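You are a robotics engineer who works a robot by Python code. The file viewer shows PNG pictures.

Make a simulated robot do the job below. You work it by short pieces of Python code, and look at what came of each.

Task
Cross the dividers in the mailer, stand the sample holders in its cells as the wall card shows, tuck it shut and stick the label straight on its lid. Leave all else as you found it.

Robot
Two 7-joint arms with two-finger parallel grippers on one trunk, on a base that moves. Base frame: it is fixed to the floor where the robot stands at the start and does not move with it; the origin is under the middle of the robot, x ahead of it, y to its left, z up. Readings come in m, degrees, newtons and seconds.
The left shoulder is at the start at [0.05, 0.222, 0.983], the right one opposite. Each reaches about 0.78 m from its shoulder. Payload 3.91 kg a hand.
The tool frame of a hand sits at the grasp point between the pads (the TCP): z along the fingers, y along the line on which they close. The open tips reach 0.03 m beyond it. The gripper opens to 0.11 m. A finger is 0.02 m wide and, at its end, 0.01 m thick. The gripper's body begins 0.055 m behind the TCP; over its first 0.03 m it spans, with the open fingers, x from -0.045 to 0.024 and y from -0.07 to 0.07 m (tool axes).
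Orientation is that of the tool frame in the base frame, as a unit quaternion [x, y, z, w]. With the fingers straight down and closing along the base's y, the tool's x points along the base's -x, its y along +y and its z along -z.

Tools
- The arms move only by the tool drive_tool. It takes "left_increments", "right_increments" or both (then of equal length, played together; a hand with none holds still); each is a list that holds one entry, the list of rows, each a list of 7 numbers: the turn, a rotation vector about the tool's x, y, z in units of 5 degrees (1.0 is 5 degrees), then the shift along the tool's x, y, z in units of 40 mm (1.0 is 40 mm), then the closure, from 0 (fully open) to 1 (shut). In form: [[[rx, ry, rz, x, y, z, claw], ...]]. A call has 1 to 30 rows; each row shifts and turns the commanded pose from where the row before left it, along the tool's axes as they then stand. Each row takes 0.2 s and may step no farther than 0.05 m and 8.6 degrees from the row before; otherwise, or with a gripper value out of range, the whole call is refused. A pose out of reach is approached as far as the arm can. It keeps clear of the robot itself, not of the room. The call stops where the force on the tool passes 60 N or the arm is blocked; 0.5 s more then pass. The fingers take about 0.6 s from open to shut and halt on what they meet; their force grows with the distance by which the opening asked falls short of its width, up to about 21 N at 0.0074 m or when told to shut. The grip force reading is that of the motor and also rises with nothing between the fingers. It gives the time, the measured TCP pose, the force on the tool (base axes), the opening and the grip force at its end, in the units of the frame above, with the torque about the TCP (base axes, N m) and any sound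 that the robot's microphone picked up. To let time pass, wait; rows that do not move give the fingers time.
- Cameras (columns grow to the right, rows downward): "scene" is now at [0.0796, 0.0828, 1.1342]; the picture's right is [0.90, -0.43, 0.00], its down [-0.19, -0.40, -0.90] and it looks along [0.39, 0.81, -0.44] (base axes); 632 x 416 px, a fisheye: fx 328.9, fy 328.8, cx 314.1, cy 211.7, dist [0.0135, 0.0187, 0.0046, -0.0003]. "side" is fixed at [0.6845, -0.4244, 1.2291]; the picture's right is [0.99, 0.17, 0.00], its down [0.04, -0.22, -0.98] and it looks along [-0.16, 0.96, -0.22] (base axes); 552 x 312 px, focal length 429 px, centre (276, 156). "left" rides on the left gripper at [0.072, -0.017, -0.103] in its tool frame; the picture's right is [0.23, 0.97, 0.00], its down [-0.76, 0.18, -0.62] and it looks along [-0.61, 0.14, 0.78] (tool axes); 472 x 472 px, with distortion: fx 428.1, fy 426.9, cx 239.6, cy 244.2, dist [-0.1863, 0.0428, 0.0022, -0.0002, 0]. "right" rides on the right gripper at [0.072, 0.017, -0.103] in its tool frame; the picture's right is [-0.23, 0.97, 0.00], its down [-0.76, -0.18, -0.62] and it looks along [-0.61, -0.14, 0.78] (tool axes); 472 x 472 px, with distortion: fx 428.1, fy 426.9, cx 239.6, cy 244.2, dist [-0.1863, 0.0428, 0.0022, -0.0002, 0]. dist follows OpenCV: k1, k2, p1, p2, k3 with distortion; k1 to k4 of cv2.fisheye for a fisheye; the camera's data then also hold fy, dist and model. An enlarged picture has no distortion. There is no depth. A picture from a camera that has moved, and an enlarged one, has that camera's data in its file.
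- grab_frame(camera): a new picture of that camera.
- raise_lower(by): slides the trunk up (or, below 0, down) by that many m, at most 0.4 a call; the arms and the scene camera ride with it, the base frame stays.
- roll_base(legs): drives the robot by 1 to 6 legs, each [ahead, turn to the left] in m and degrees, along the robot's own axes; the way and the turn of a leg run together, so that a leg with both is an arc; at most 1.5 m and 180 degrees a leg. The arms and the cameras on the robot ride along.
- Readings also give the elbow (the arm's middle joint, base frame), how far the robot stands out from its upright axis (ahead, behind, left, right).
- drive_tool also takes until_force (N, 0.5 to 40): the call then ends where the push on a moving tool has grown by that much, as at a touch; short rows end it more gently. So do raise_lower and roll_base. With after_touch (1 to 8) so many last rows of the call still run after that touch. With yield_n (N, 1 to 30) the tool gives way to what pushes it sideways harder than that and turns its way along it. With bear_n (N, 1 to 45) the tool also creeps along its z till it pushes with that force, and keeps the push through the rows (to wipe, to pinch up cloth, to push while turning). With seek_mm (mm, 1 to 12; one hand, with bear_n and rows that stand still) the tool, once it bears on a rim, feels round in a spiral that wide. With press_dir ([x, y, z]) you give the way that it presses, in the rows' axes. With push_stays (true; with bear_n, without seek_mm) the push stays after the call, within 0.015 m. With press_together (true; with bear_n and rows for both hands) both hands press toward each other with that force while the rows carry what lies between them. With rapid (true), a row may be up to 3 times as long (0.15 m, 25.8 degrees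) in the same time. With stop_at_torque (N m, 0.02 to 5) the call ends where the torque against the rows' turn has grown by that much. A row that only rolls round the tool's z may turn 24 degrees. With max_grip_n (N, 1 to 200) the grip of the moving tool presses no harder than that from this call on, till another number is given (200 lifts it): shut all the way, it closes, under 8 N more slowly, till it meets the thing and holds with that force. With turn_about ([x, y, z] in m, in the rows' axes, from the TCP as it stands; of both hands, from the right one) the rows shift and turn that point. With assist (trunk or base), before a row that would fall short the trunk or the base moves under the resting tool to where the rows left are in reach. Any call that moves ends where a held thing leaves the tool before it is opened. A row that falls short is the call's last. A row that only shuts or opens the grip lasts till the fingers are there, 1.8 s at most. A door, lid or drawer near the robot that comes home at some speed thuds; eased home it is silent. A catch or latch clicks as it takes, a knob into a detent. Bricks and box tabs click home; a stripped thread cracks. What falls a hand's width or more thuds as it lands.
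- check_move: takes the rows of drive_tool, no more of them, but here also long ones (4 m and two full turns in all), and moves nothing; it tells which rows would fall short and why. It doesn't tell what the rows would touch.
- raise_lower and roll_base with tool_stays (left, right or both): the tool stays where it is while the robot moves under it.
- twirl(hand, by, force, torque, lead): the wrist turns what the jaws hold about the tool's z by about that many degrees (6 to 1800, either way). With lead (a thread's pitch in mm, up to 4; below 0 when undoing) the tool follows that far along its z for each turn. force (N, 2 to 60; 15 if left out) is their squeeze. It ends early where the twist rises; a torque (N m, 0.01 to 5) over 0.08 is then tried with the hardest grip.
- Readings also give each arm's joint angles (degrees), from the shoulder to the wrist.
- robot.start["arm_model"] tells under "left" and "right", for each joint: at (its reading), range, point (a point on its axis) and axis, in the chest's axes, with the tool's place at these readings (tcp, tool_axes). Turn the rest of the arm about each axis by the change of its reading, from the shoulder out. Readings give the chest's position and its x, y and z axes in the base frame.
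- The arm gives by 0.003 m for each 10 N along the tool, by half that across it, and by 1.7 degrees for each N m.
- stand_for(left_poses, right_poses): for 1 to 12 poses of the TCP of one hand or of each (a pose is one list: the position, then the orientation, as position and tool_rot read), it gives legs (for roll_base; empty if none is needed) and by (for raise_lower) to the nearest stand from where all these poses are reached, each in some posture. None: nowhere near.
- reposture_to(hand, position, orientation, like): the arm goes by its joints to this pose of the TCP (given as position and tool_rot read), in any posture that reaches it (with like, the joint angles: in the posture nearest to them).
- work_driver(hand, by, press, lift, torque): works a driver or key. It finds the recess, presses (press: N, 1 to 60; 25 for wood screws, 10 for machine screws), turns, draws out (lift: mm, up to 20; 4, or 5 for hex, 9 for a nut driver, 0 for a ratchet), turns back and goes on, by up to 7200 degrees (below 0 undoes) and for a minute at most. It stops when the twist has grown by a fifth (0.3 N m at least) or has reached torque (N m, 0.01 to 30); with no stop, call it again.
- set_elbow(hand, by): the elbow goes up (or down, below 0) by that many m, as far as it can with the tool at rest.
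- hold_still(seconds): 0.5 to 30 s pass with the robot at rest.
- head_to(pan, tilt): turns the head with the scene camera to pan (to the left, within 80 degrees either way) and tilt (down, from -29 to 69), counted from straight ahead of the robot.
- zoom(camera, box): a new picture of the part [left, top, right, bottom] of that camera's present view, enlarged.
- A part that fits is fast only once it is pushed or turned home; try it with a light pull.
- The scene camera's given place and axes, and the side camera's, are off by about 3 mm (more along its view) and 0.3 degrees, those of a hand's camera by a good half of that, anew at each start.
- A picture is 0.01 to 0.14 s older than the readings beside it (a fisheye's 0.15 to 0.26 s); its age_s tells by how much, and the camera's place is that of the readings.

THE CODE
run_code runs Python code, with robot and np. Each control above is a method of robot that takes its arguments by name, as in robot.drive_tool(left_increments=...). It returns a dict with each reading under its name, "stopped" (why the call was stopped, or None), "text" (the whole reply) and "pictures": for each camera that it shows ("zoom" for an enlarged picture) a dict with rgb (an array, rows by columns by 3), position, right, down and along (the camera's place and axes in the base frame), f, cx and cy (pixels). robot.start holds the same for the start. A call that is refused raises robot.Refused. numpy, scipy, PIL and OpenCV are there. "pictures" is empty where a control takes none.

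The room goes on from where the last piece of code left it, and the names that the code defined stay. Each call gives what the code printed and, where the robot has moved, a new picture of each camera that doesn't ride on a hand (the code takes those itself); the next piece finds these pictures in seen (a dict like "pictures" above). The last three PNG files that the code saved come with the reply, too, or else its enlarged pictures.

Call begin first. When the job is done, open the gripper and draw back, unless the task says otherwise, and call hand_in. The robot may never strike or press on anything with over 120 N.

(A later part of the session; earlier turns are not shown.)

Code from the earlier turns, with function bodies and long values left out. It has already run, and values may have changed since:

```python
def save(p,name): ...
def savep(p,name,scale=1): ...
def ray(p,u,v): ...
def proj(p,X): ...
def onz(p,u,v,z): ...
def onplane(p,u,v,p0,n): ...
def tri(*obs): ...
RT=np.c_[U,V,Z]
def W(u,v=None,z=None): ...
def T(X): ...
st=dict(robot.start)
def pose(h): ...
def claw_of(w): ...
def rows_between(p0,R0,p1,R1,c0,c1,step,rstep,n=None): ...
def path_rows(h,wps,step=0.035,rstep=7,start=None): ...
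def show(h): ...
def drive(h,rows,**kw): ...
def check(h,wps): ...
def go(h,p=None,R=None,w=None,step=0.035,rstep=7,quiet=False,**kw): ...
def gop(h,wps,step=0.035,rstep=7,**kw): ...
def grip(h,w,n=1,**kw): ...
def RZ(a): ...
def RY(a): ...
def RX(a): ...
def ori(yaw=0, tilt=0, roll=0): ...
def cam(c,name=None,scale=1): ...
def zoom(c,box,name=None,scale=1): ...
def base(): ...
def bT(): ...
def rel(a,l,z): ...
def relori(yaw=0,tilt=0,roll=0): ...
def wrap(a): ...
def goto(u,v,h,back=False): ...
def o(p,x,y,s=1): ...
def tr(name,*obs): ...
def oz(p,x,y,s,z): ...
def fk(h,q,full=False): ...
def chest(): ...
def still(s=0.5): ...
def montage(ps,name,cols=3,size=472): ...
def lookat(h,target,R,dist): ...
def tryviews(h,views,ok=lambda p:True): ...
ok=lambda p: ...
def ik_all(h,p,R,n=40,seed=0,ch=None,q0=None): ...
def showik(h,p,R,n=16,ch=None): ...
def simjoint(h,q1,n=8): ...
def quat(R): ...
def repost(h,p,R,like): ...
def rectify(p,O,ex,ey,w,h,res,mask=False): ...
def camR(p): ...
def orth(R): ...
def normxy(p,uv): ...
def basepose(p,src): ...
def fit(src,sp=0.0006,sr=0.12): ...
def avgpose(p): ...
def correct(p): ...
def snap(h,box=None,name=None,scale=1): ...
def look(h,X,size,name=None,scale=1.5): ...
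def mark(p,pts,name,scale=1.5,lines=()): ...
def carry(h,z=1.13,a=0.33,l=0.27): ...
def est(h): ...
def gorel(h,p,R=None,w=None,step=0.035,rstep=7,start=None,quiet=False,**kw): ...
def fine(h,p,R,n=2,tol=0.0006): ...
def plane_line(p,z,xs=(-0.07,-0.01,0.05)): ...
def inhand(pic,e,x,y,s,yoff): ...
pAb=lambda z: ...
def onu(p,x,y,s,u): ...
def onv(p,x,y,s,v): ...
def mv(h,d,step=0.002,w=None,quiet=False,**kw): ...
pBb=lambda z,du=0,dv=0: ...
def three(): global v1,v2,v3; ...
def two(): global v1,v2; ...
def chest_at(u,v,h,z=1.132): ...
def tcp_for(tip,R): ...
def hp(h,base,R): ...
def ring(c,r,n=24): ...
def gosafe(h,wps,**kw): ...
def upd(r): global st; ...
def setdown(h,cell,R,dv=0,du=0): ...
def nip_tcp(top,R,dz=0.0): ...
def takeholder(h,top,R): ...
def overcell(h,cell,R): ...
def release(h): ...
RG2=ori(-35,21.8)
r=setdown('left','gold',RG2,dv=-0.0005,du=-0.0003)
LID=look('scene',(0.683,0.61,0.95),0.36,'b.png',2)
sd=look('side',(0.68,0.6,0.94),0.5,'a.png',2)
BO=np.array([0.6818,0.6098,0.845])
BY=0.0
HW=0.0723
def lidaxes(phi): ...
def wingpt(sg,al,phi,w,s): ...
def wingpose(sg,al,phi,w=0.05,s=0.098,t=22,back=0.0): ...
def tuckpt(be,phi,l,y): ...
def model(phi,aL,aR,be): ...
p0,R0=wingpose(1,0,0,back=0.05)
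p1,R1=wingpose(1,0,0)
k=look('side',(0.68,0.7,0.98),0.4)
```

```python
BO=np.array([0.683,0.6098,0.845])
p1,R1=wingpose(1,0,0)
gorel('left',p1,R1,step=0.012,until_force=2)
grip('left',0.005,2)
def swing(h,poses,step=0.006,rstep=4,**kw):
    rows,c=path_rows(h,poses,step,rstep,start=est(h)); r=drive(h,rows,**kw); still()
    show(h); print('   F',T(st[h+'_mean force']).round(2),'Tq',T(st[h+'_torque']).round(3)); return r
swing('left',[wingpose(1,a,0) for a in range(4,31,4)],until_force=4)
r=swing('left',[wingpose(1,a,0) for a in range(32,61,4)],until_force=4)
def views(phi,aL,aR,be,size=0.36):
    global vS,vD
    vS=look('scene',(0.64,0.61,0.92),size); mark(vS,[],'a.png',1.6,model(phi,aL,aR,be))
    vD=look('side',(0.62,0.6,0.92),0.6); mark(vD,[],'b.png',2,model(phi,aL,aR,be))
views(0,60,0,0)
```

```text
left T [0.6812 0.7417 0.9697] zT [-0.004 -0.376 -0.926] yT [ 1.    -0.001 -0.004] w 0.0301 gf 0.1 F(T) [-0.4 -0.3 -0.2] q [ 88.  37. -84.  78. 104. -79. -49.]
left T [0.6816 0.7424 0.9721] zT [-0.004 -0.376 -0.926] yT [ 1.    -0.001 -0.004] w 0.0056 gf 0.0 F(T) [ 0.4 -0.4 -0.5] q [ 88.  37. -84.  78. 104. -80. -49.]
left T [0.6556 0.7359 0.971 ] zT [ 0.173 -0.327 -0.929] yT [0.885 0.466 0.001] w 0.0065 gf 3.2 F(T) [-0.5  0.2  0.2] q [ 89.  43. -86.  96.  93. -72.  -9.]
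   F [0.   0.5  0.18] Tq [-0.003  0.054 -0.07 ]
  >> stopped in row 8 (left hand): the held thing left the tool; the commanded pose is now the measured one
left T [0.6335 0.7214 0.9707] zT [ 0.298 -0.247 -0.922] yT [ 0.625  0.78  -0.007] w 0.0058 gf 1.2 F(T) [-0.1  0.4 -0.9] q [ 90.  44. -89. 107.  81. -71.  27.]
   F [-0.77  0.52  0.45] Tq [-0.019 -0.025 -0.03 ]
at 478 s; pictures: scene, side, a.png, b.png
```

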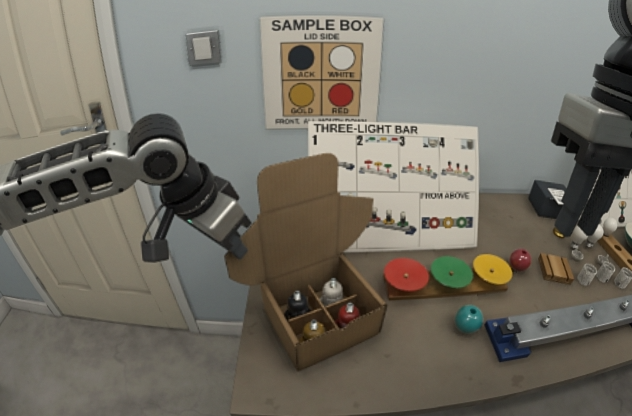

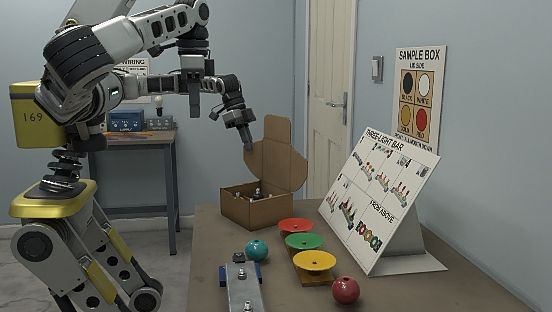

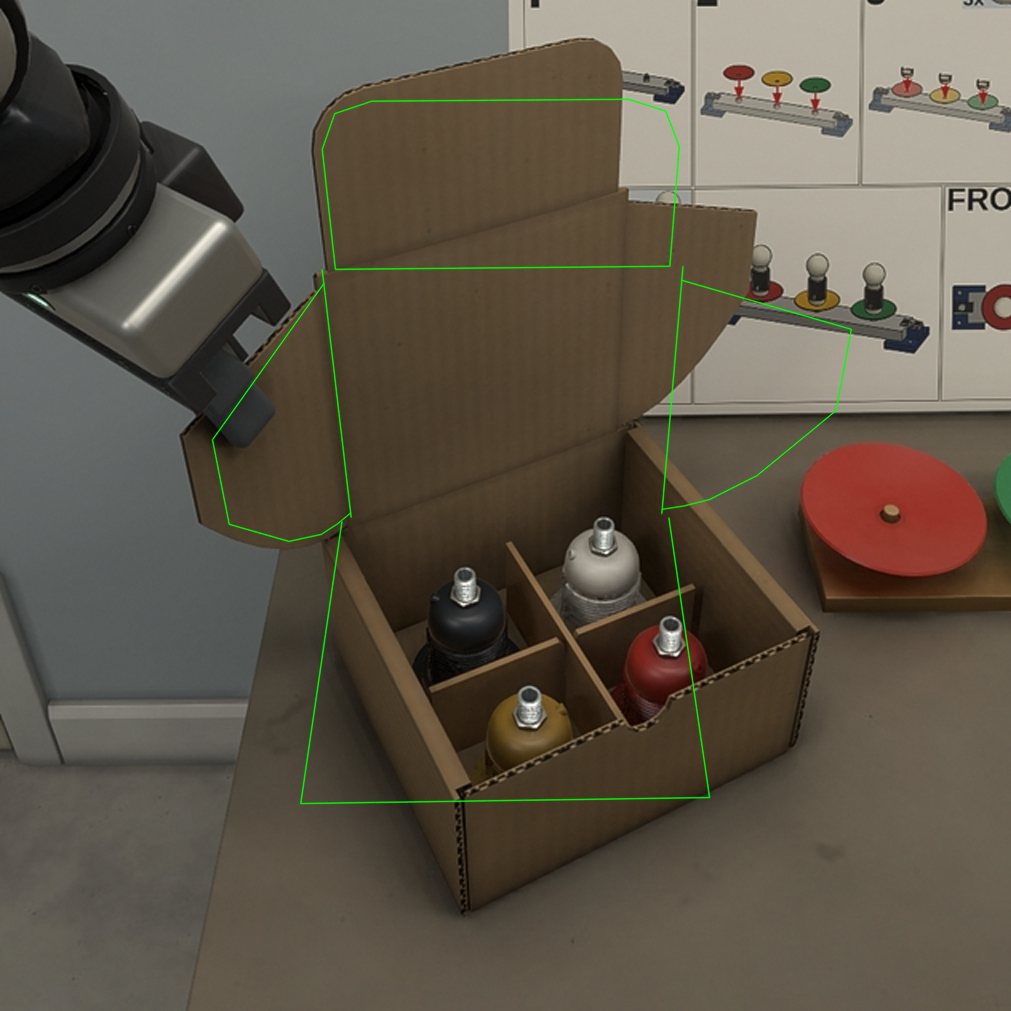

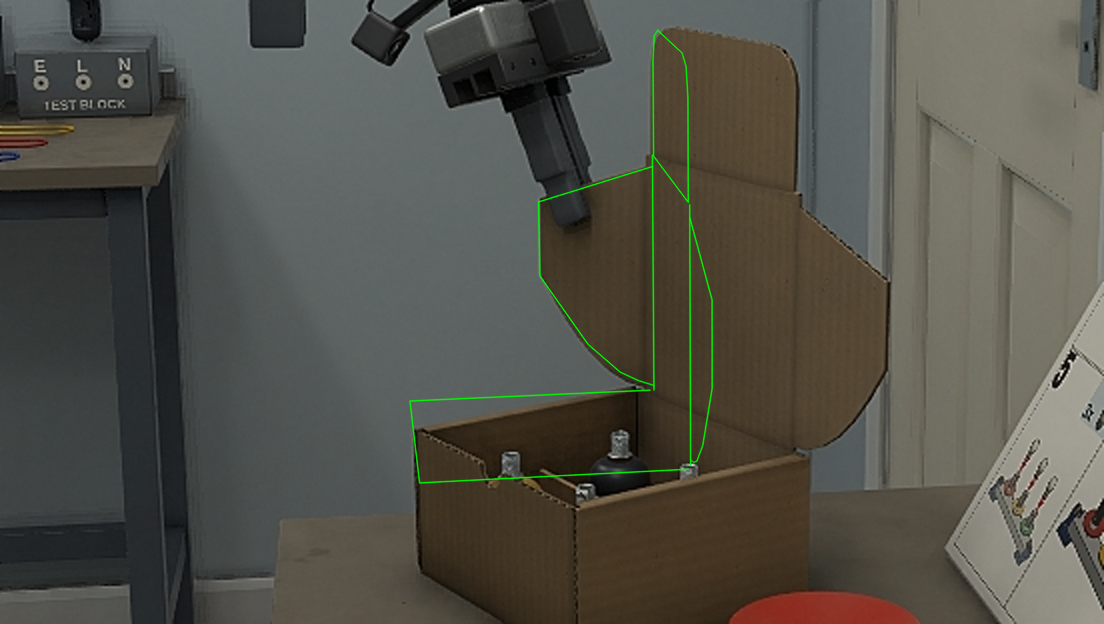

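```python
from scipy.optimize import least_squares
RIM=dict(FLo=(-0.1476,0.0849),FRo=(-0.1476,-0.084),BRo=(-0.002,-0.084),BLo=(-0.002,0.0849))
def boxfit(pic,s,**pts):
    A=np.array([RIM[k] for k in pts]); B=np.array([oz(pic,*pts[k],s,0.844)[:2] for k in pts])
    a=A-A.mean(0); b=B-B.mean(0); ang=np.arctan2((a[:,0]*b[:,1]-a[:,1]*b[:,0]).sum(),(a*b).sum())
    R=RZ(np.degrees(ang))[:2,:2]; t=B.mean(0)-R@A.mean(0)
    print('box hinge mid',t,'yaw',np.degrees(ang).round(1),'centre',t+R@[-0.074,0],'res mm',(np.linalg.norm(A@R.T+t-B,axis=1)*1000).round(1))
    return np.r_[t,0.845],np.degrees(ang)
BO,BY=boxfit(vS,1.6,FLo=(457,793),FRo=(819,630),BRo=(637,423),BLo=(322,540))
tr('wing L top',o(vS,181,436,1.6),o(vD,539,201,2)); tr('wing L root',o(vS,318,285,1.6),o(vD,648,167,2)); tr('wing R top',o(vS,756,211,1.6),o(vD,888,283,2)); tr('lid TR',o(vS,626,188,1.6),o(vD,799,193,2))
print(wingpt(1,0,0,0,0.134),wingpt(-1,0,0,0,0.141))
```

```text
box hinge mid [0.7111 0.6189] yaw 26.6 centre [0.6449 0.5857] res mm [2.6 0.8 0.7 1.3]
wing L top [0.6222 0.7306 0.9515] err mm [1. 1.]
wing L root [0.6813 0.684  0.9786] err mm [0.6 0.6]
wing R top [0.777  0.4888 0.9518] err mm [0.1 0.1]
lid TR [0.744  0.5554 0.9858] err mm [0.4 0.4]
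[0.6786 0.6835 0.979 ] [0.7435 0.5543 0.986 ]
at 478 s; pictures: none, as the robot has not moved
```

```python
BO0=np.array([0.683,0.6098,0.845])
grip('left',0.012,2); grip('left',0.04,3); still(1)
p,R=pose('left'); go('left',p-R[:,2]*0.05,R,step=0.012); still(2)
k=snap('left'); mark(k,[],'c.png',1.5,model(0,15,0,0))
views(0,15,0,0)
```

```text
left T [0.6352 0.7201 0.9717] zT [ 0.298 -0.24  -0.924] yT [ 0.624  0.781 -0.002] w 0.0118 gf 0.4 F(T) [-0.1  0.  -0.6] q [ 91.  43. -89. 107.  81. -71.  27.]
left T [0.6352 0.7201 0.9717] zT [ 0.298 -0.24  -0.924] yT [ 0.624  0.781 -0.002] w 0.0401 gf 0.0 F(T) [-0.  -0.4 -0.5] q [ 91.  43. -89. 107.  81. -71.  27.]
left T [0.6183 0.7333 1.0161] zT [ 0.299 -0.243 -0.923] yT [ 0.625  0.781 -0.003] w 0.0401 gf 0.0 F(T) [-0.5 -0.3  0.2] q [ 95.  46. -85. 110.  86. -76.  27.]
at 484 s; pictures: scene, side, c.png, a.png, b.png
```

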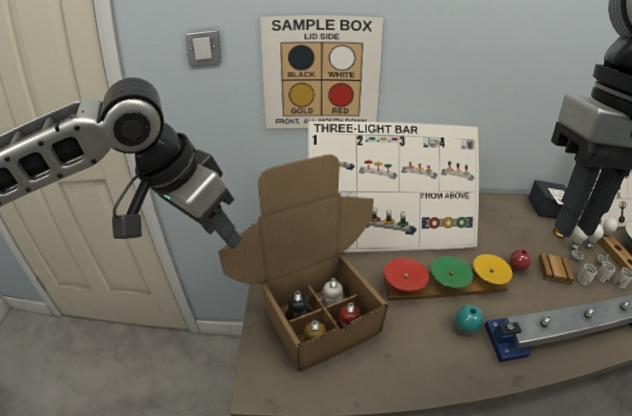

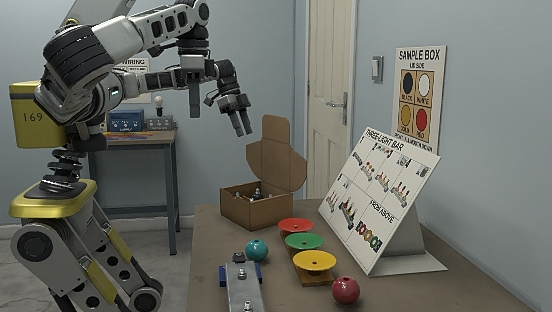

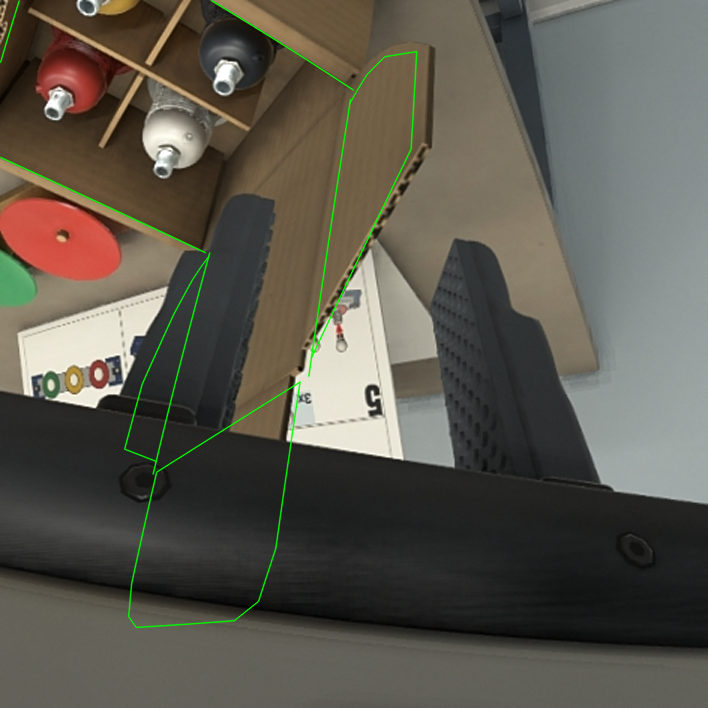

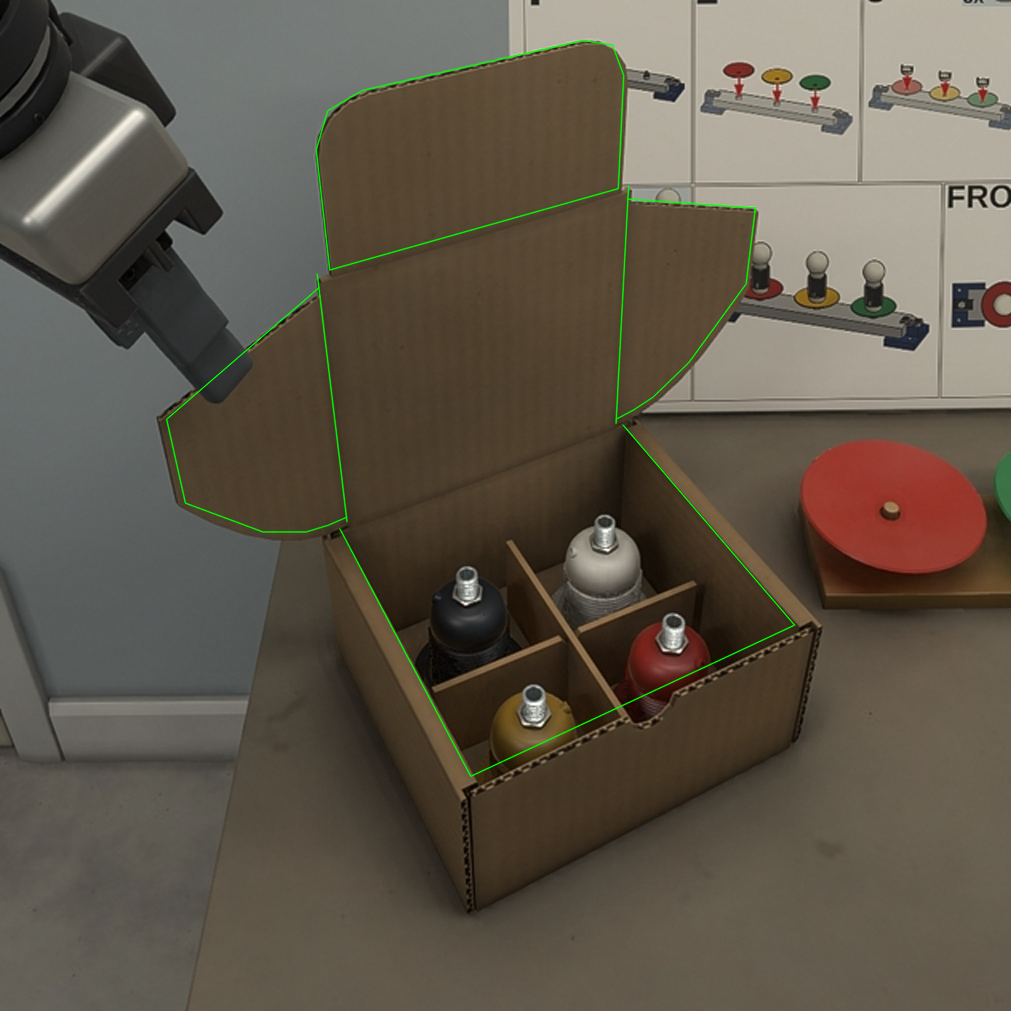

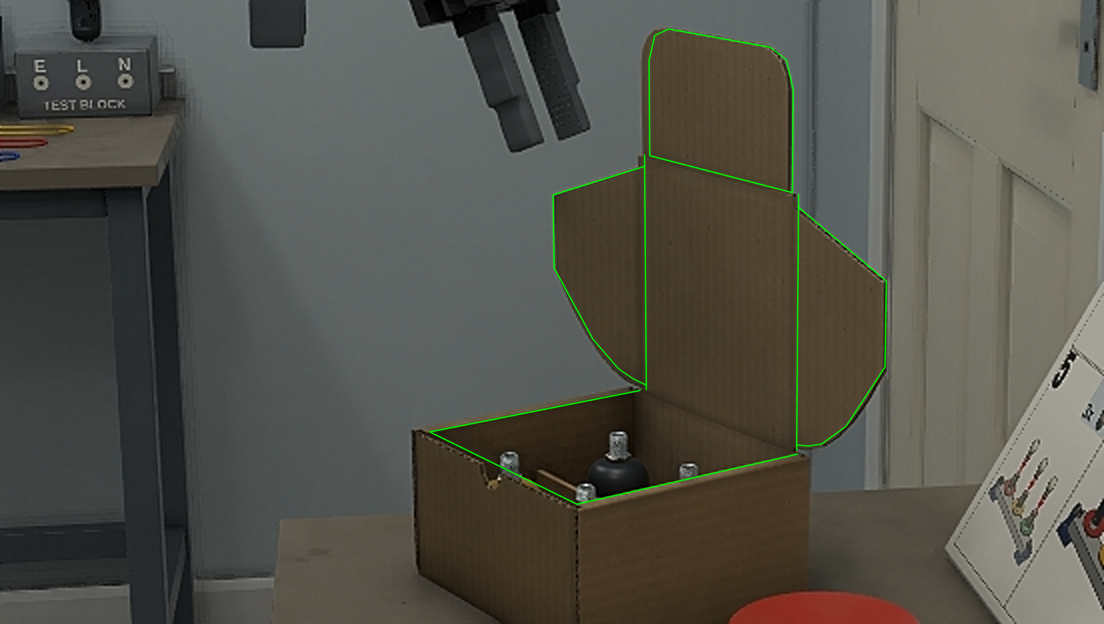

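```python
BO,BY=boxfit(vS,1.6,FLo=(463,790),FRo=(821,627),BRo=(637,421),BLo=(323,538))
gosafe('left',[(W(0.54,0.84,1.08),ori(-30,12))])
pt=W(0.50,0.30,1.10)
q=ik_all('right',pt,ori(0,10),q0=[125,64,-97,115,119,-108,55]); print(q); simjoint('right',q[0],6)
repost('right',pt,ori(0,10),q[0])
def boxpt(a,b,z,O=None,Y=None):
    O=BO if O is None else O; Y=BY if Y is None else Y
    x=O+RZ(Y)@np.array([a,b,0]); x[2]=z; return x
def wallpose(sg,O=None,Y=None,back=0.0,tilt=45,a=-0.088):
    Y=BY if Y is None else Y
    R=ori(Y,tilt); return W(boxpt(a,sg*0.0802+0.0005,0.829,O,Y))-0.03*R[:,2]+np.array([0,0,back]),R
print(check('right',[wallpose(-1,back=0.08),wallpose(-1),wallpose(-1,BO0,0)]))
```

```text
box hinge mid [0.7107 0.6182] yaw 27.0 centre [0.6447 0.5847] res mm [3.1 1.1 1.2 1. ]
left T [0.5396 0.8401 1.0776] zT [ 0.183 -0.112 -0.977] yT [ 0.5    0.866 -0.005] w 0.0401 gf 0.2 F(T) [0.  0.1 0.3] q [105.  64. -81. 119. 102. -95.  28.]
[array([ 120.1025,   73.9868,  -91.2576,  121.2961,  104.4177, -102.3383,   48.1196])]
   tcp [0.48 0.33 1.13] wrist [0.48 0.33 1.32] elbow [0.31 0.13 1.23]
   tcp [0.47 0.48 1.2 ] wrist [0.48 0.33 1.32] elbow [0.3  0.12 1.22]
   tcp [0.53 0.5  1.34] wrist [0.48 0.32 1.31] elbow [0.3  0.12 1.21]
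   tcp [0.63 0.42 1.34] wrist [0.47 0.31 1.3 ] elbow [0.29 0.11 1.2 ]
   tcp [0.64 0.34 1.21] wrist [0.47 0.31 1.29] elbow [0.29 0.11 1.19]
   tcp [0.5 0.3 1.1] wrist [0.47 0.3  1.29] elbow [0.28 0.1  1.19]
right T [0.5001 0.2996 1.1004] zT [ 0.174  0.003 -0.985] yT [0.    1.    0.003] w 0.0242 gf 0.1 F(T) [-0.1  0.1 -0.6] q [ 116.   74.  -88.  122.  104. -103.   48.]
every row is in reach
at 491 s; pictures: scene, side
```

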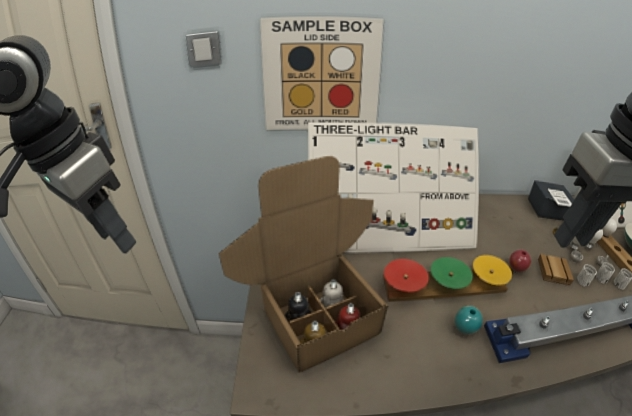

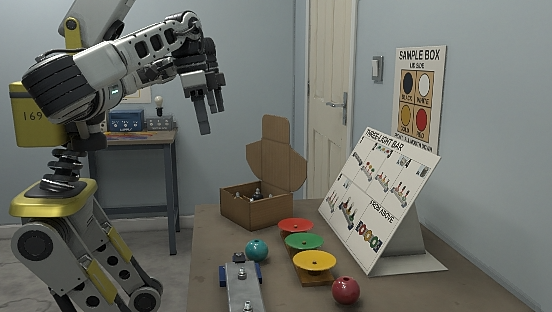

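```python
p0,R0=wallpose(-1,back=0.035)
gosafe('right',[(wallpose(-1,back=0.12)[0]-W(0.03,0.02,0),R0,claw_of(0.022)),(p0,R0)],step=0.025)
fine('right',p0,R0,1,0.001)
k=snap('right'); mark(k,[],'a.png',1.8,plane_line(k,0.844))
```

```text
right T [0.6484 0.4978 0.8832] zT [ 0.628  0.319 -0.71 ] yT [-0.455  0.891 -0.002] w 0.0222 gf 0.0 F(T) [ 0.5  0.2 -0.1] q [ 78.  46. -99. 113.  36. -48.  61.]
fine err mm [-0.5  0.3 -0.1] deg [-0.24 -0.17 -0.01]
at 496 s; pictures: scene, side, a.png
```

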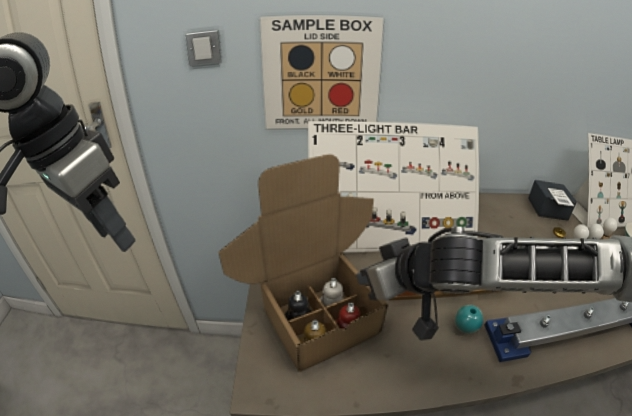

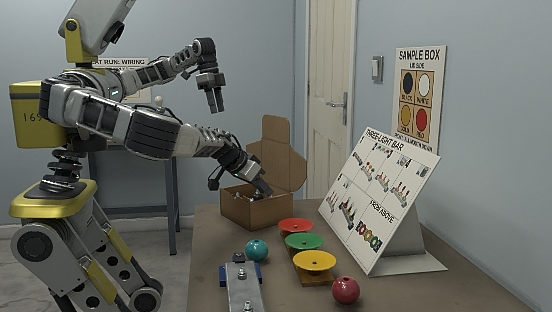

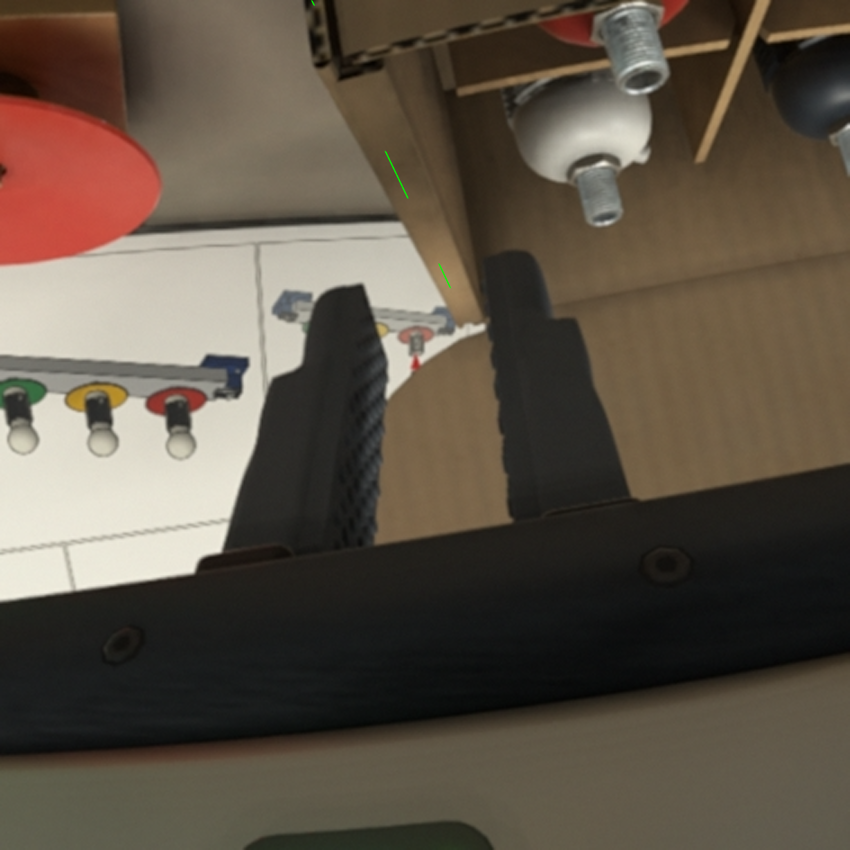

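```python
gorel('right',*wallpose(-1),step=0.006,until_force=2)
grip('right',0.013); grip('right',0.0,2); still()
g=est('right')
def rigid(g,O0,Y0,O1,Y1):
    Rz=RZ(Y1-Y0); return W(O1)+Rz@(g[0]-W(O0)),Rz@g[1]
ps=[rigid(g,BO,BY,BO+(BO0-BO)*s,BY*(1-s)) for s in np.linspace(0,1,15)[1:]]
swing('right',ps,until_force=8)
BO,BY=BO0.copy(),0.0
views(0,12,0,0)
```

```text
right T [0.6481 0.4984 0.8505] zT [ 0.635  0.315 -0.706] yT [-0.453  0.892 -0.009] w 0.0222 gf 0.0 F(T) [-0.2  0.2  0.8] q [  74.   45. -101.  110.   29.  -46.   64.]
right T [0.648  0.4982 0.8506] zT [ 0.635  0.315 -0.706] yT [-0.453  0.892 -0.009] w 0.0132 gf 0.1 F(T) [ 0.4 -0.4  0.9] q [  74.   45. -101.  110.   29.  -46.   64.]
right T [0.6479 0.4982 0.8506] zT [ 0.633  0.317 -0.706] yT [-0.454  0.891 -0.006] w 0.0092 gf 21.2 F(T) [ 0.7 -0.2 -0.4] q [  74.   45. -101.  110.   29.  -46.   64.]
right T [0.5719 0.5313 0.8502] zT [ 0.708 -0.    -0.706] yT [-0.001  1.    -0.001] w 0.0091 gf 20.7 F(T) [-0.7  0.1  0. ] q [ 65.  32. -97. 122.  16. -88.  95.]
   F [-0.06  0.16 -0.07] Tq [0.076 0.006 0.04 ]
at 505 s; pictures: scene, side, a.png, b.png
```

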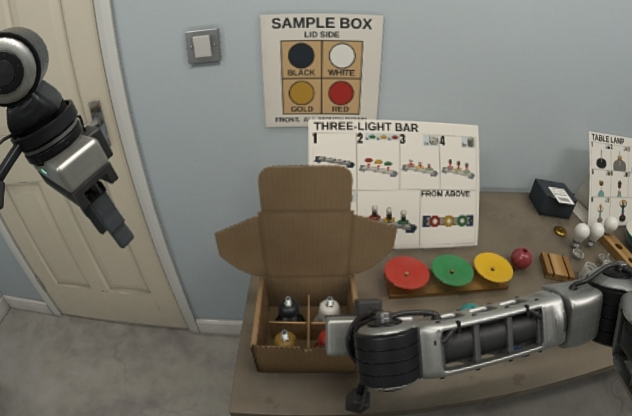

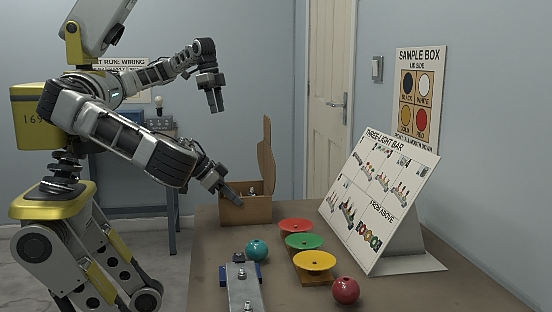

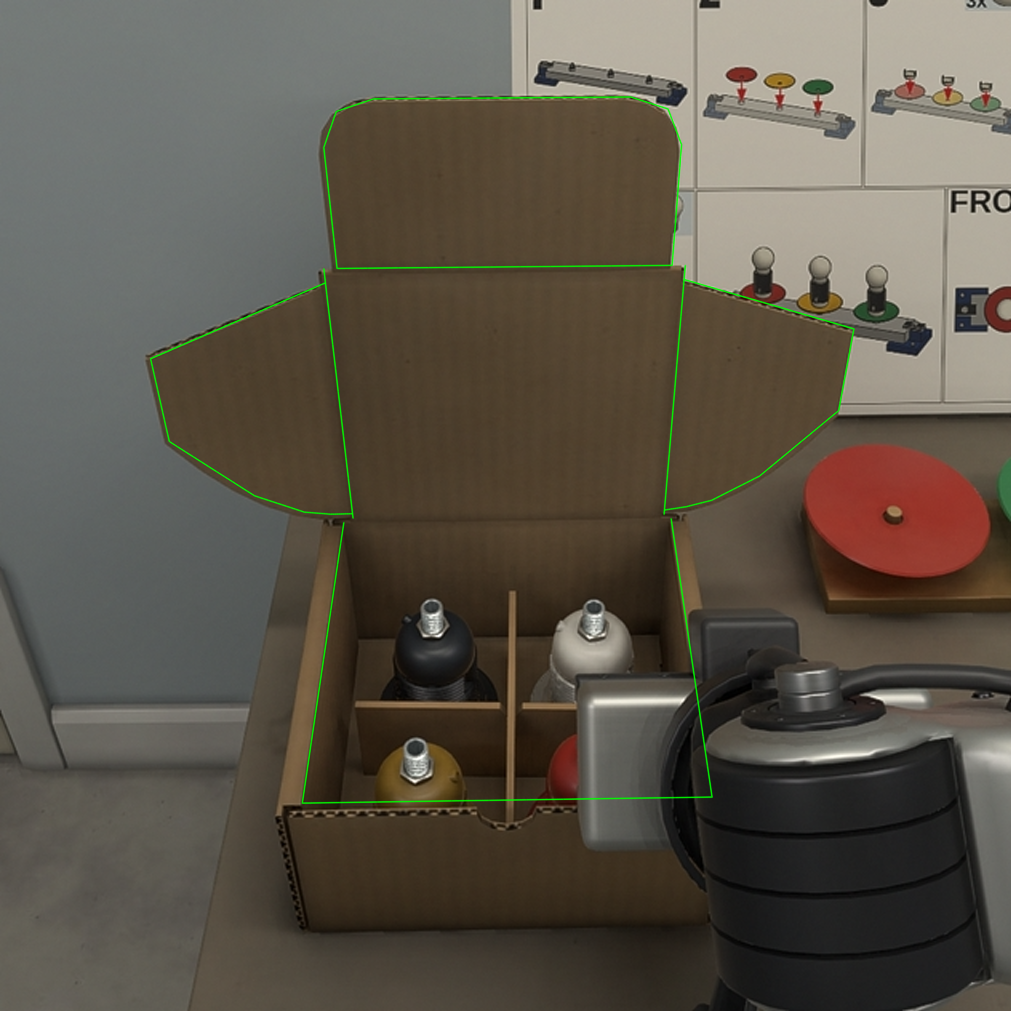

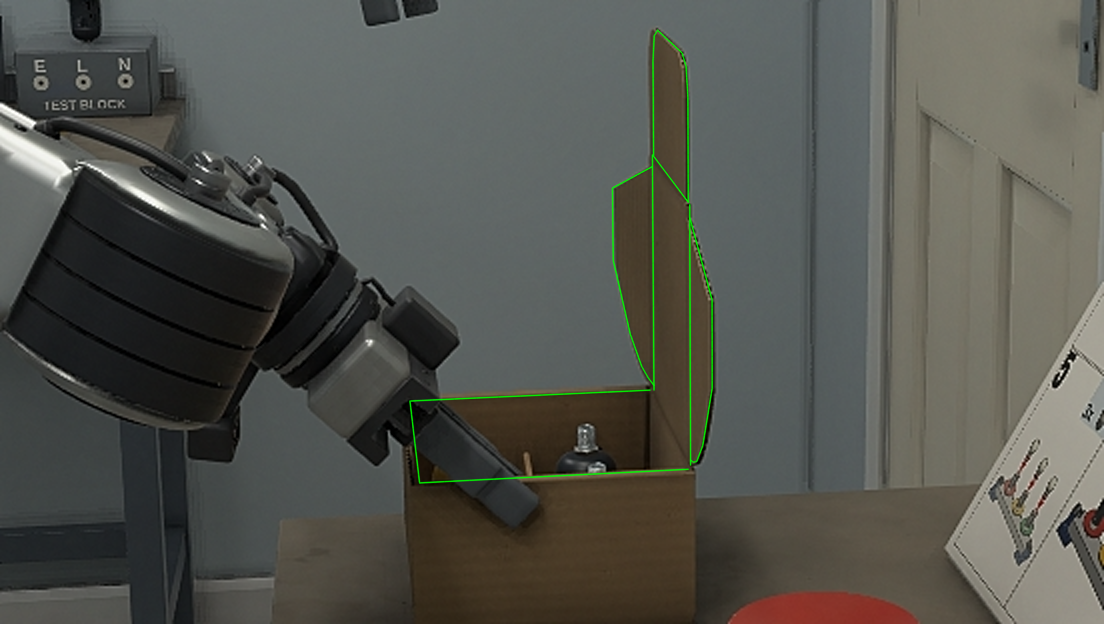

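```python
BO=np.array([0.6825,0.6102,0.845])
p0,R0=wingpose(1,12,0,back=0.045)
gosafe('left',[(p0+np.array([0,0,0.02]),R0,claw_of(0.03)),(p0,R0)],step=0.025)
gorel('left',*wingpose(1,12,0),step=0.012,until_force=2)
fine('left',*wingpose(1,12,0),1,0.001)
grip('left',0.0075,2)
def foldwing(h,sg,a0,a1,phi=0,**kw):
    n=int(np.ceil(abs(a1-a0)/4))
    return swing(h,[wingpose(sg,a,phi,**kw) for a in np.linspace(a0,a1,n+1)[1:]],until_force=6)
r=foldwing('left',1,12,50)
if not r['stopped']: r=foldwing('left',1,50,85)
views(0,75,0,0)
```

```text
left T [0.6678 0.7574 1.0157] zT [ 0.077 -0.36  -0.93 ] yT [0.978 0.208 0.   ] w 0.03 gf 0.0 F(T) [ 0.5 -0.6  0. ] q [ 90.  42. -79.  87. 101. -82. -33.]
left T [0.6699 0.7442 0.9708] zT [ 0.078 -0.366 -0.927] yT [ 0.978  0.211 -0.001] w 0.03 gf 0.0 F(T) [ 1.2  0.5 -0.1] q [ 85.  41. -80.  87.  97. -77. -32.]
fine err mm [0.3 1.3 0.2] deg [ 0.08 -0.02  0.31]
left T [0.67   0.7411 0.9717] zT [ 0.076 -0.369 -0.926] yT [0.979 0.202 0.   ] w 0.0081 gf 0.3 F(T) [-0.5  0.5 -0.8] q [ 85.  40. -80.  87.  97. -77. -32.]
left T [0.6353 0.7225 0.9704] zT [ 0.286 -0.236 -0.929] yT [0.641 0.768 0.002] w 0.0074 gf 0.7 F(T) [ 0.9  3.4 -1. ] q [ 87.  43. -85. 106.  80. -74.  25.]
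   F [ 0.82  2.14 -0.22] Tq [ 0.076  0.006 -0.01 ]
left T [0.6217 0.685  0.9698] zT [ 0.378 -0.033 -0.925] yT [0.09  0.996 0.001] w 0.007 gf 0.8 F(T) [ 1.   1.4 -1. ] q [ 89.  32. -87. 109.  69. -86.  72.]
   F [ 0.52  1.54 -0.29] Tq [ 0.044 -0.026  0.02 ]
at 517 s; pictures: scene, side, a.png, b.png
```

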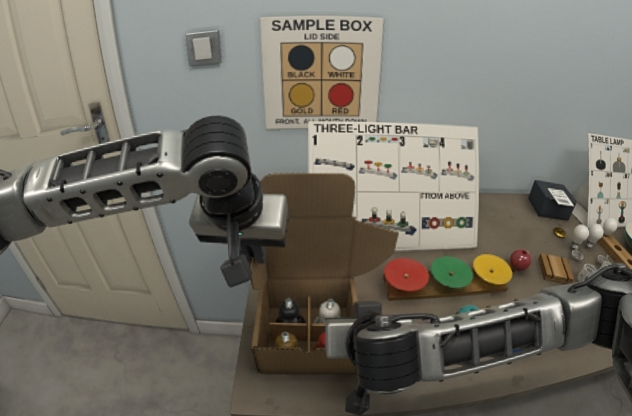

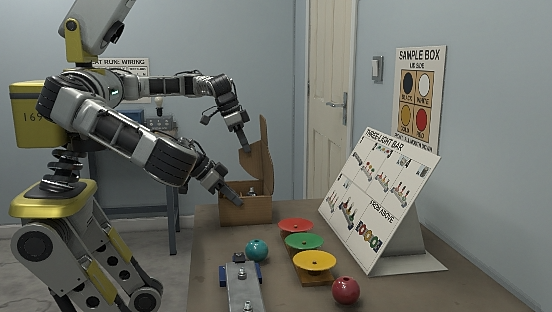

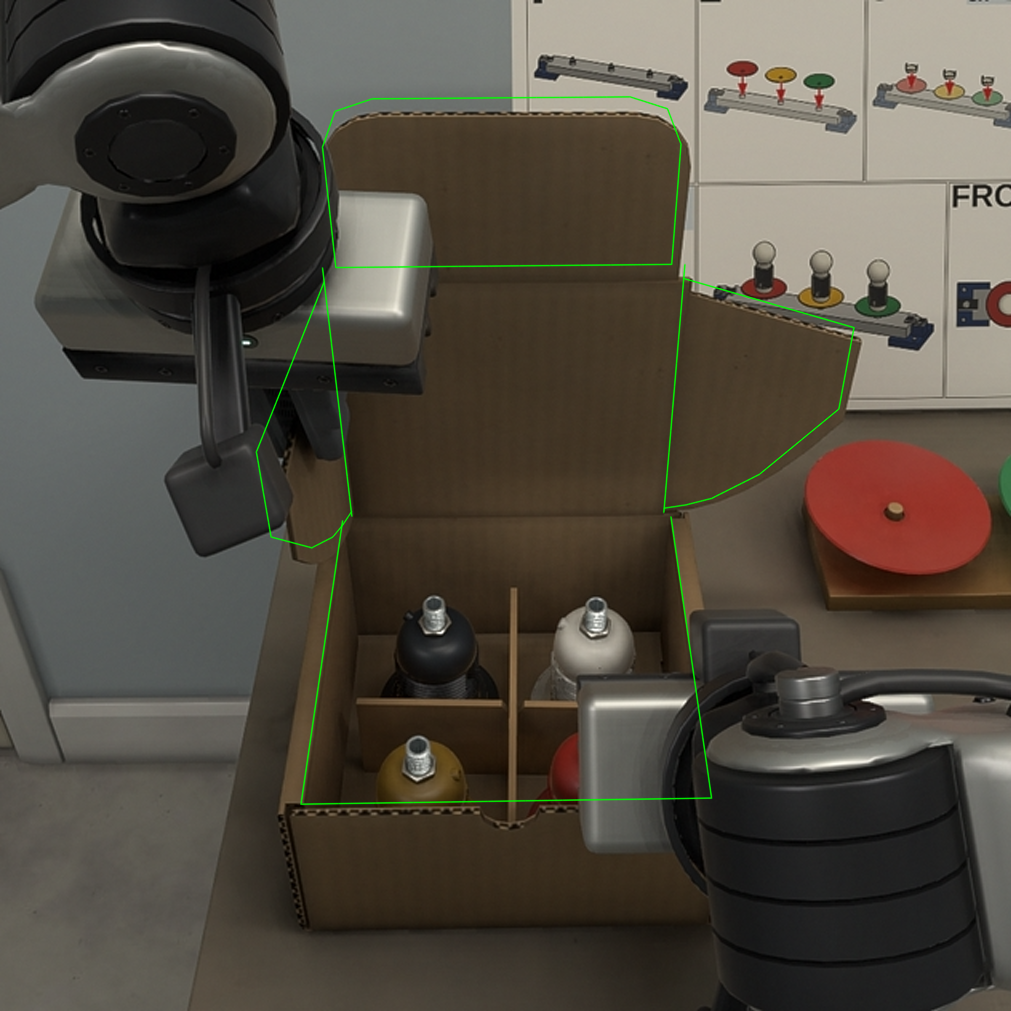

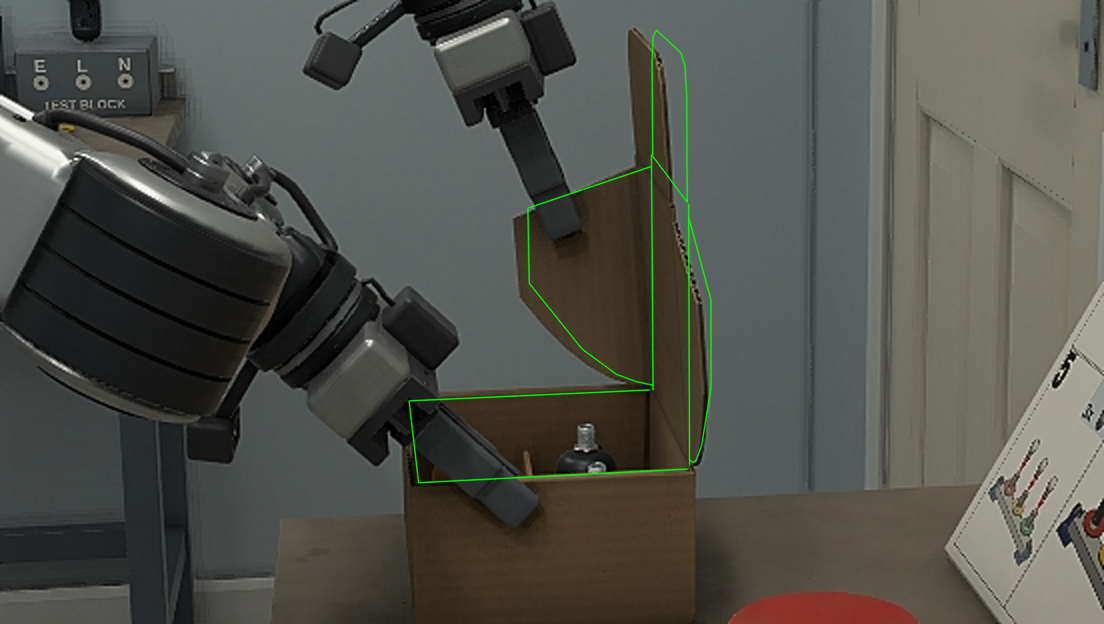

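```python
r=foldwing('left',1,85,108)
k0=snap('left')
# follow the spring-back with the cage, then open
r=foldwing('left',1,108,96)
grip('left',0.02,2); grip('left',0.05,3); still(1)
p,R=pose('left'); go('left',p-R[:,2]*0.04,R,step=0.012); still(2)
k=snap('left'); mark(k,[],'c.png',1.5,model(4,85,0,0))
views(4,85,0,0)
```

```text
left T [0.6227 0.6657 0.9715] zT [ 0.358  0.113 -0.927] yT [-0.31   0.951 -0.004] w 0.007 gf 0.0 F(T) [ 1.3  1.4 -0.2] q [ 90.  23. -88. 102.  68. -95.  97.]
   F [0.44 1.32 0.01] Tq [ 0.038 -0.013 -0.04 ]
left T [0.623  0.6754 0.9719] zT [ 0.37   0.039 -0.928] yT [-0.103  0.995  0.   ] w 0.0069 gf 0.2 F(T) [0.  0.6 0.2] q [ 89.  28. -87. 106.  68. -91.  84.]
   F [0.34 0.75 0.45] Tq [0.057 0.012 0.03 ]
left T [0.6231 0.6755 0.9719] zT [ 0.37   0.041 -0.928] yT [-0.104  0.995  0.002] w 0.0199 gf 0.5 F(T) [0.3 0.8 0.9] q [ 89.  28. -87. 106.  68. -91.  84.]
left T [0.6231 0.6753 0.9719] zT [ 0.37   0.041 -0.928] yT [-0.104  0.995  0.002] w 0.0502 gf 0.1 F(T) [ 0.4  0.4 -0.2] q [ 89.  28. -87. 106.  68. -91.  84.]
left T [0.6083 0.6748 1.0099] zT [ 0.37   0.039 -0.928] yT [-0.103  0.995  0.   ] w 0.0502 gf 0.0 F(T) [-0.4 -0.9 -0.3] q [ 94.  28. -85. 108.  74. -94.  86.]
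at 527 s; pictures: scene, side, c.png, a.png, b.png
```

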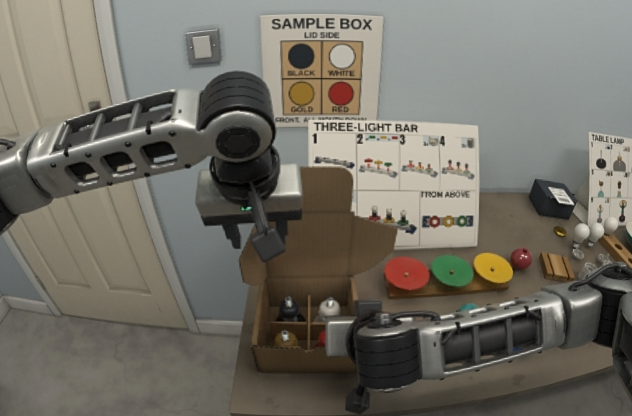

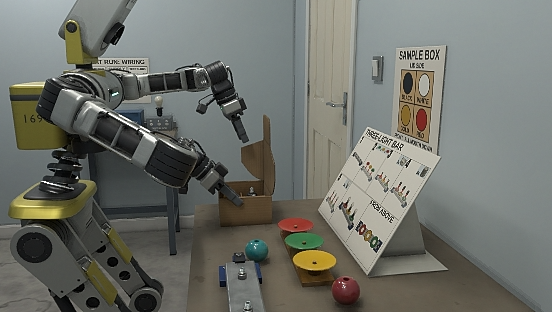

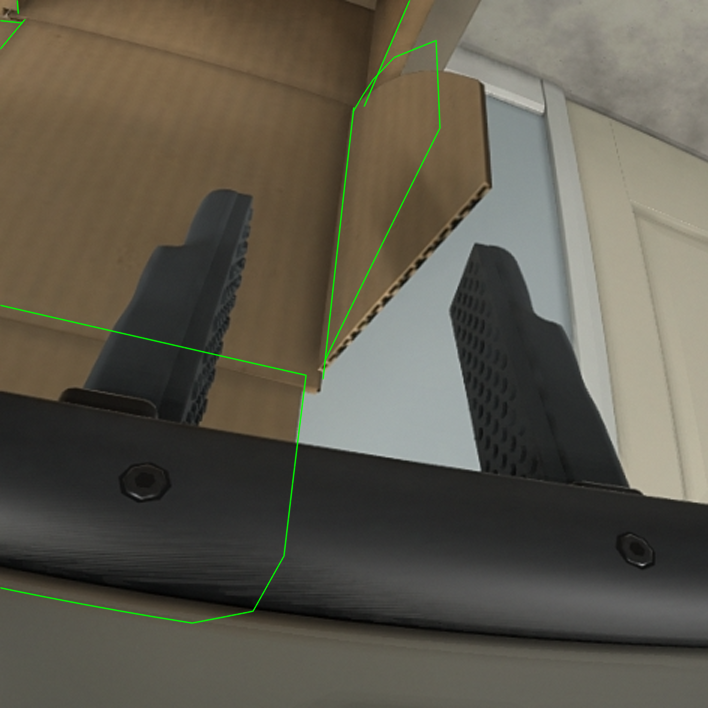

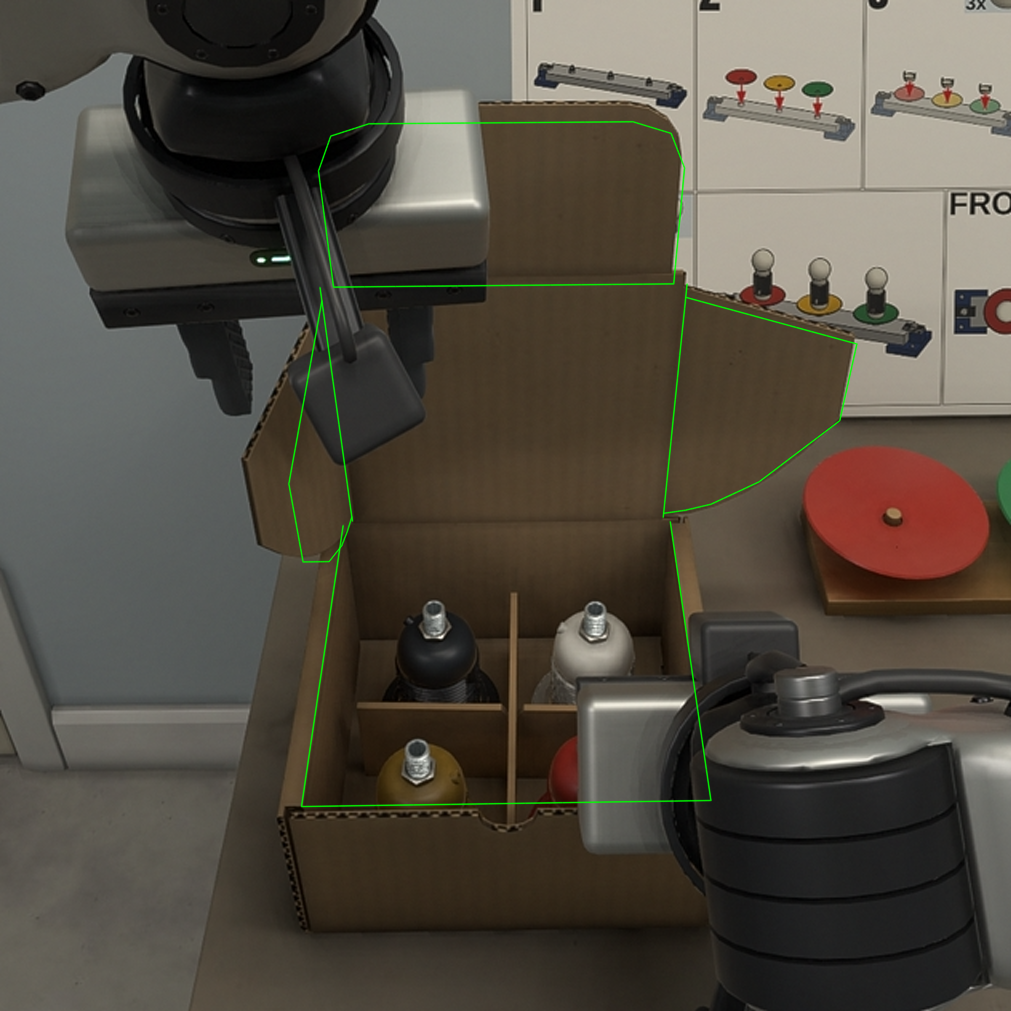

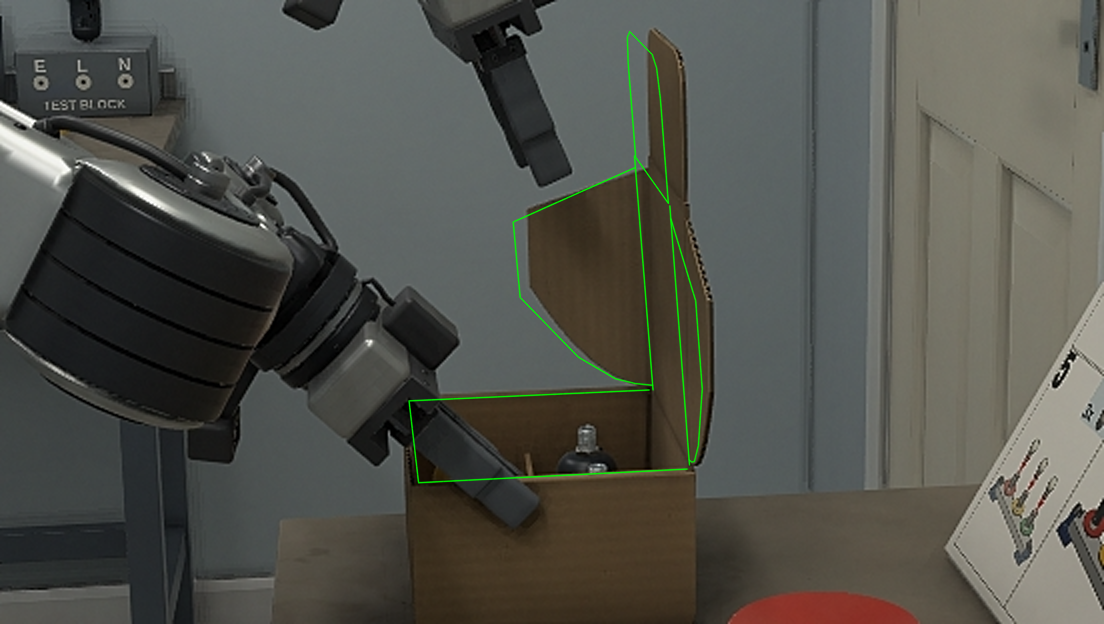

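```python
X=tr('wing L top',o(vS,244,459,1.6),o(vD,529,209,2),o(k,489,186,1.5))
s_=least_squares(lambda x: wingpt(1,x[0],x[1],0.0727,0.108)-X,[70,0]); print(s_.x,s_.fun)
tr('wing R top',o(vS,853,337,1.6),o(vD,713,301,2)); print(wingpt(-1,0,1,0.0727,0.108))
WK=dict(w=0.04,s=0.104)
def rows2(PL,PR,cl,cr,sL=None,sR=None):
    out=[]
    for h,Ps,c,s in(('left',PL,cl,sL),('right',PR,cr,sR)):
        p,R=pose(h) if s is None else s; rows=[]
        for p1,R1 in Ps:
            rows+=rows_between(p,R,p1,R1,c,c,1,1,n=1); p,R=p1,R1
        out.append(rows)
    return out
for al in(90,94):
    PL=[wingpose(1,70,0,**WK)]*5+[wingpose(1,70+(al-70)*i/4,0,**WK) for i in range(1,5)]+[wingpose(1,al,f,**WK) for f in(15,30,45,55)]
    PR=[wallpose(-1,back=0.08),(W(0.56,0.42,1.0),ori(30,25)),wingpose(-1,0,0,back=0.06,**WK),wingpose(-1,0,0,**WK),wingpose(-1,0,0,**WK)]+[wingpose(-1,al*i/4,0,**WK) for i in range(1,5)]+[wingpose(-1,al,f,**WK) for f in(15,30,45,55)]
    a,b=rows2(PL,PR,0.95,0.95)
    print(al,robot.check_move(left_increments=[a],right_increments=[b])['text'])
```

```text
wing L top [0.6133 0.7071 0.9507] err mm [0.8 0.5 0.7]
[70.0042  0.9226] [-0.0008  0.0003  0.0012]
wing R top [0.683  0.4647 0.9513] err mm [1.1 1.1]
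[0.6806 0.4652 0.953 ]
90 every row is in reach
94 every row is in reach
at 527 s; pictures: scene, side
```

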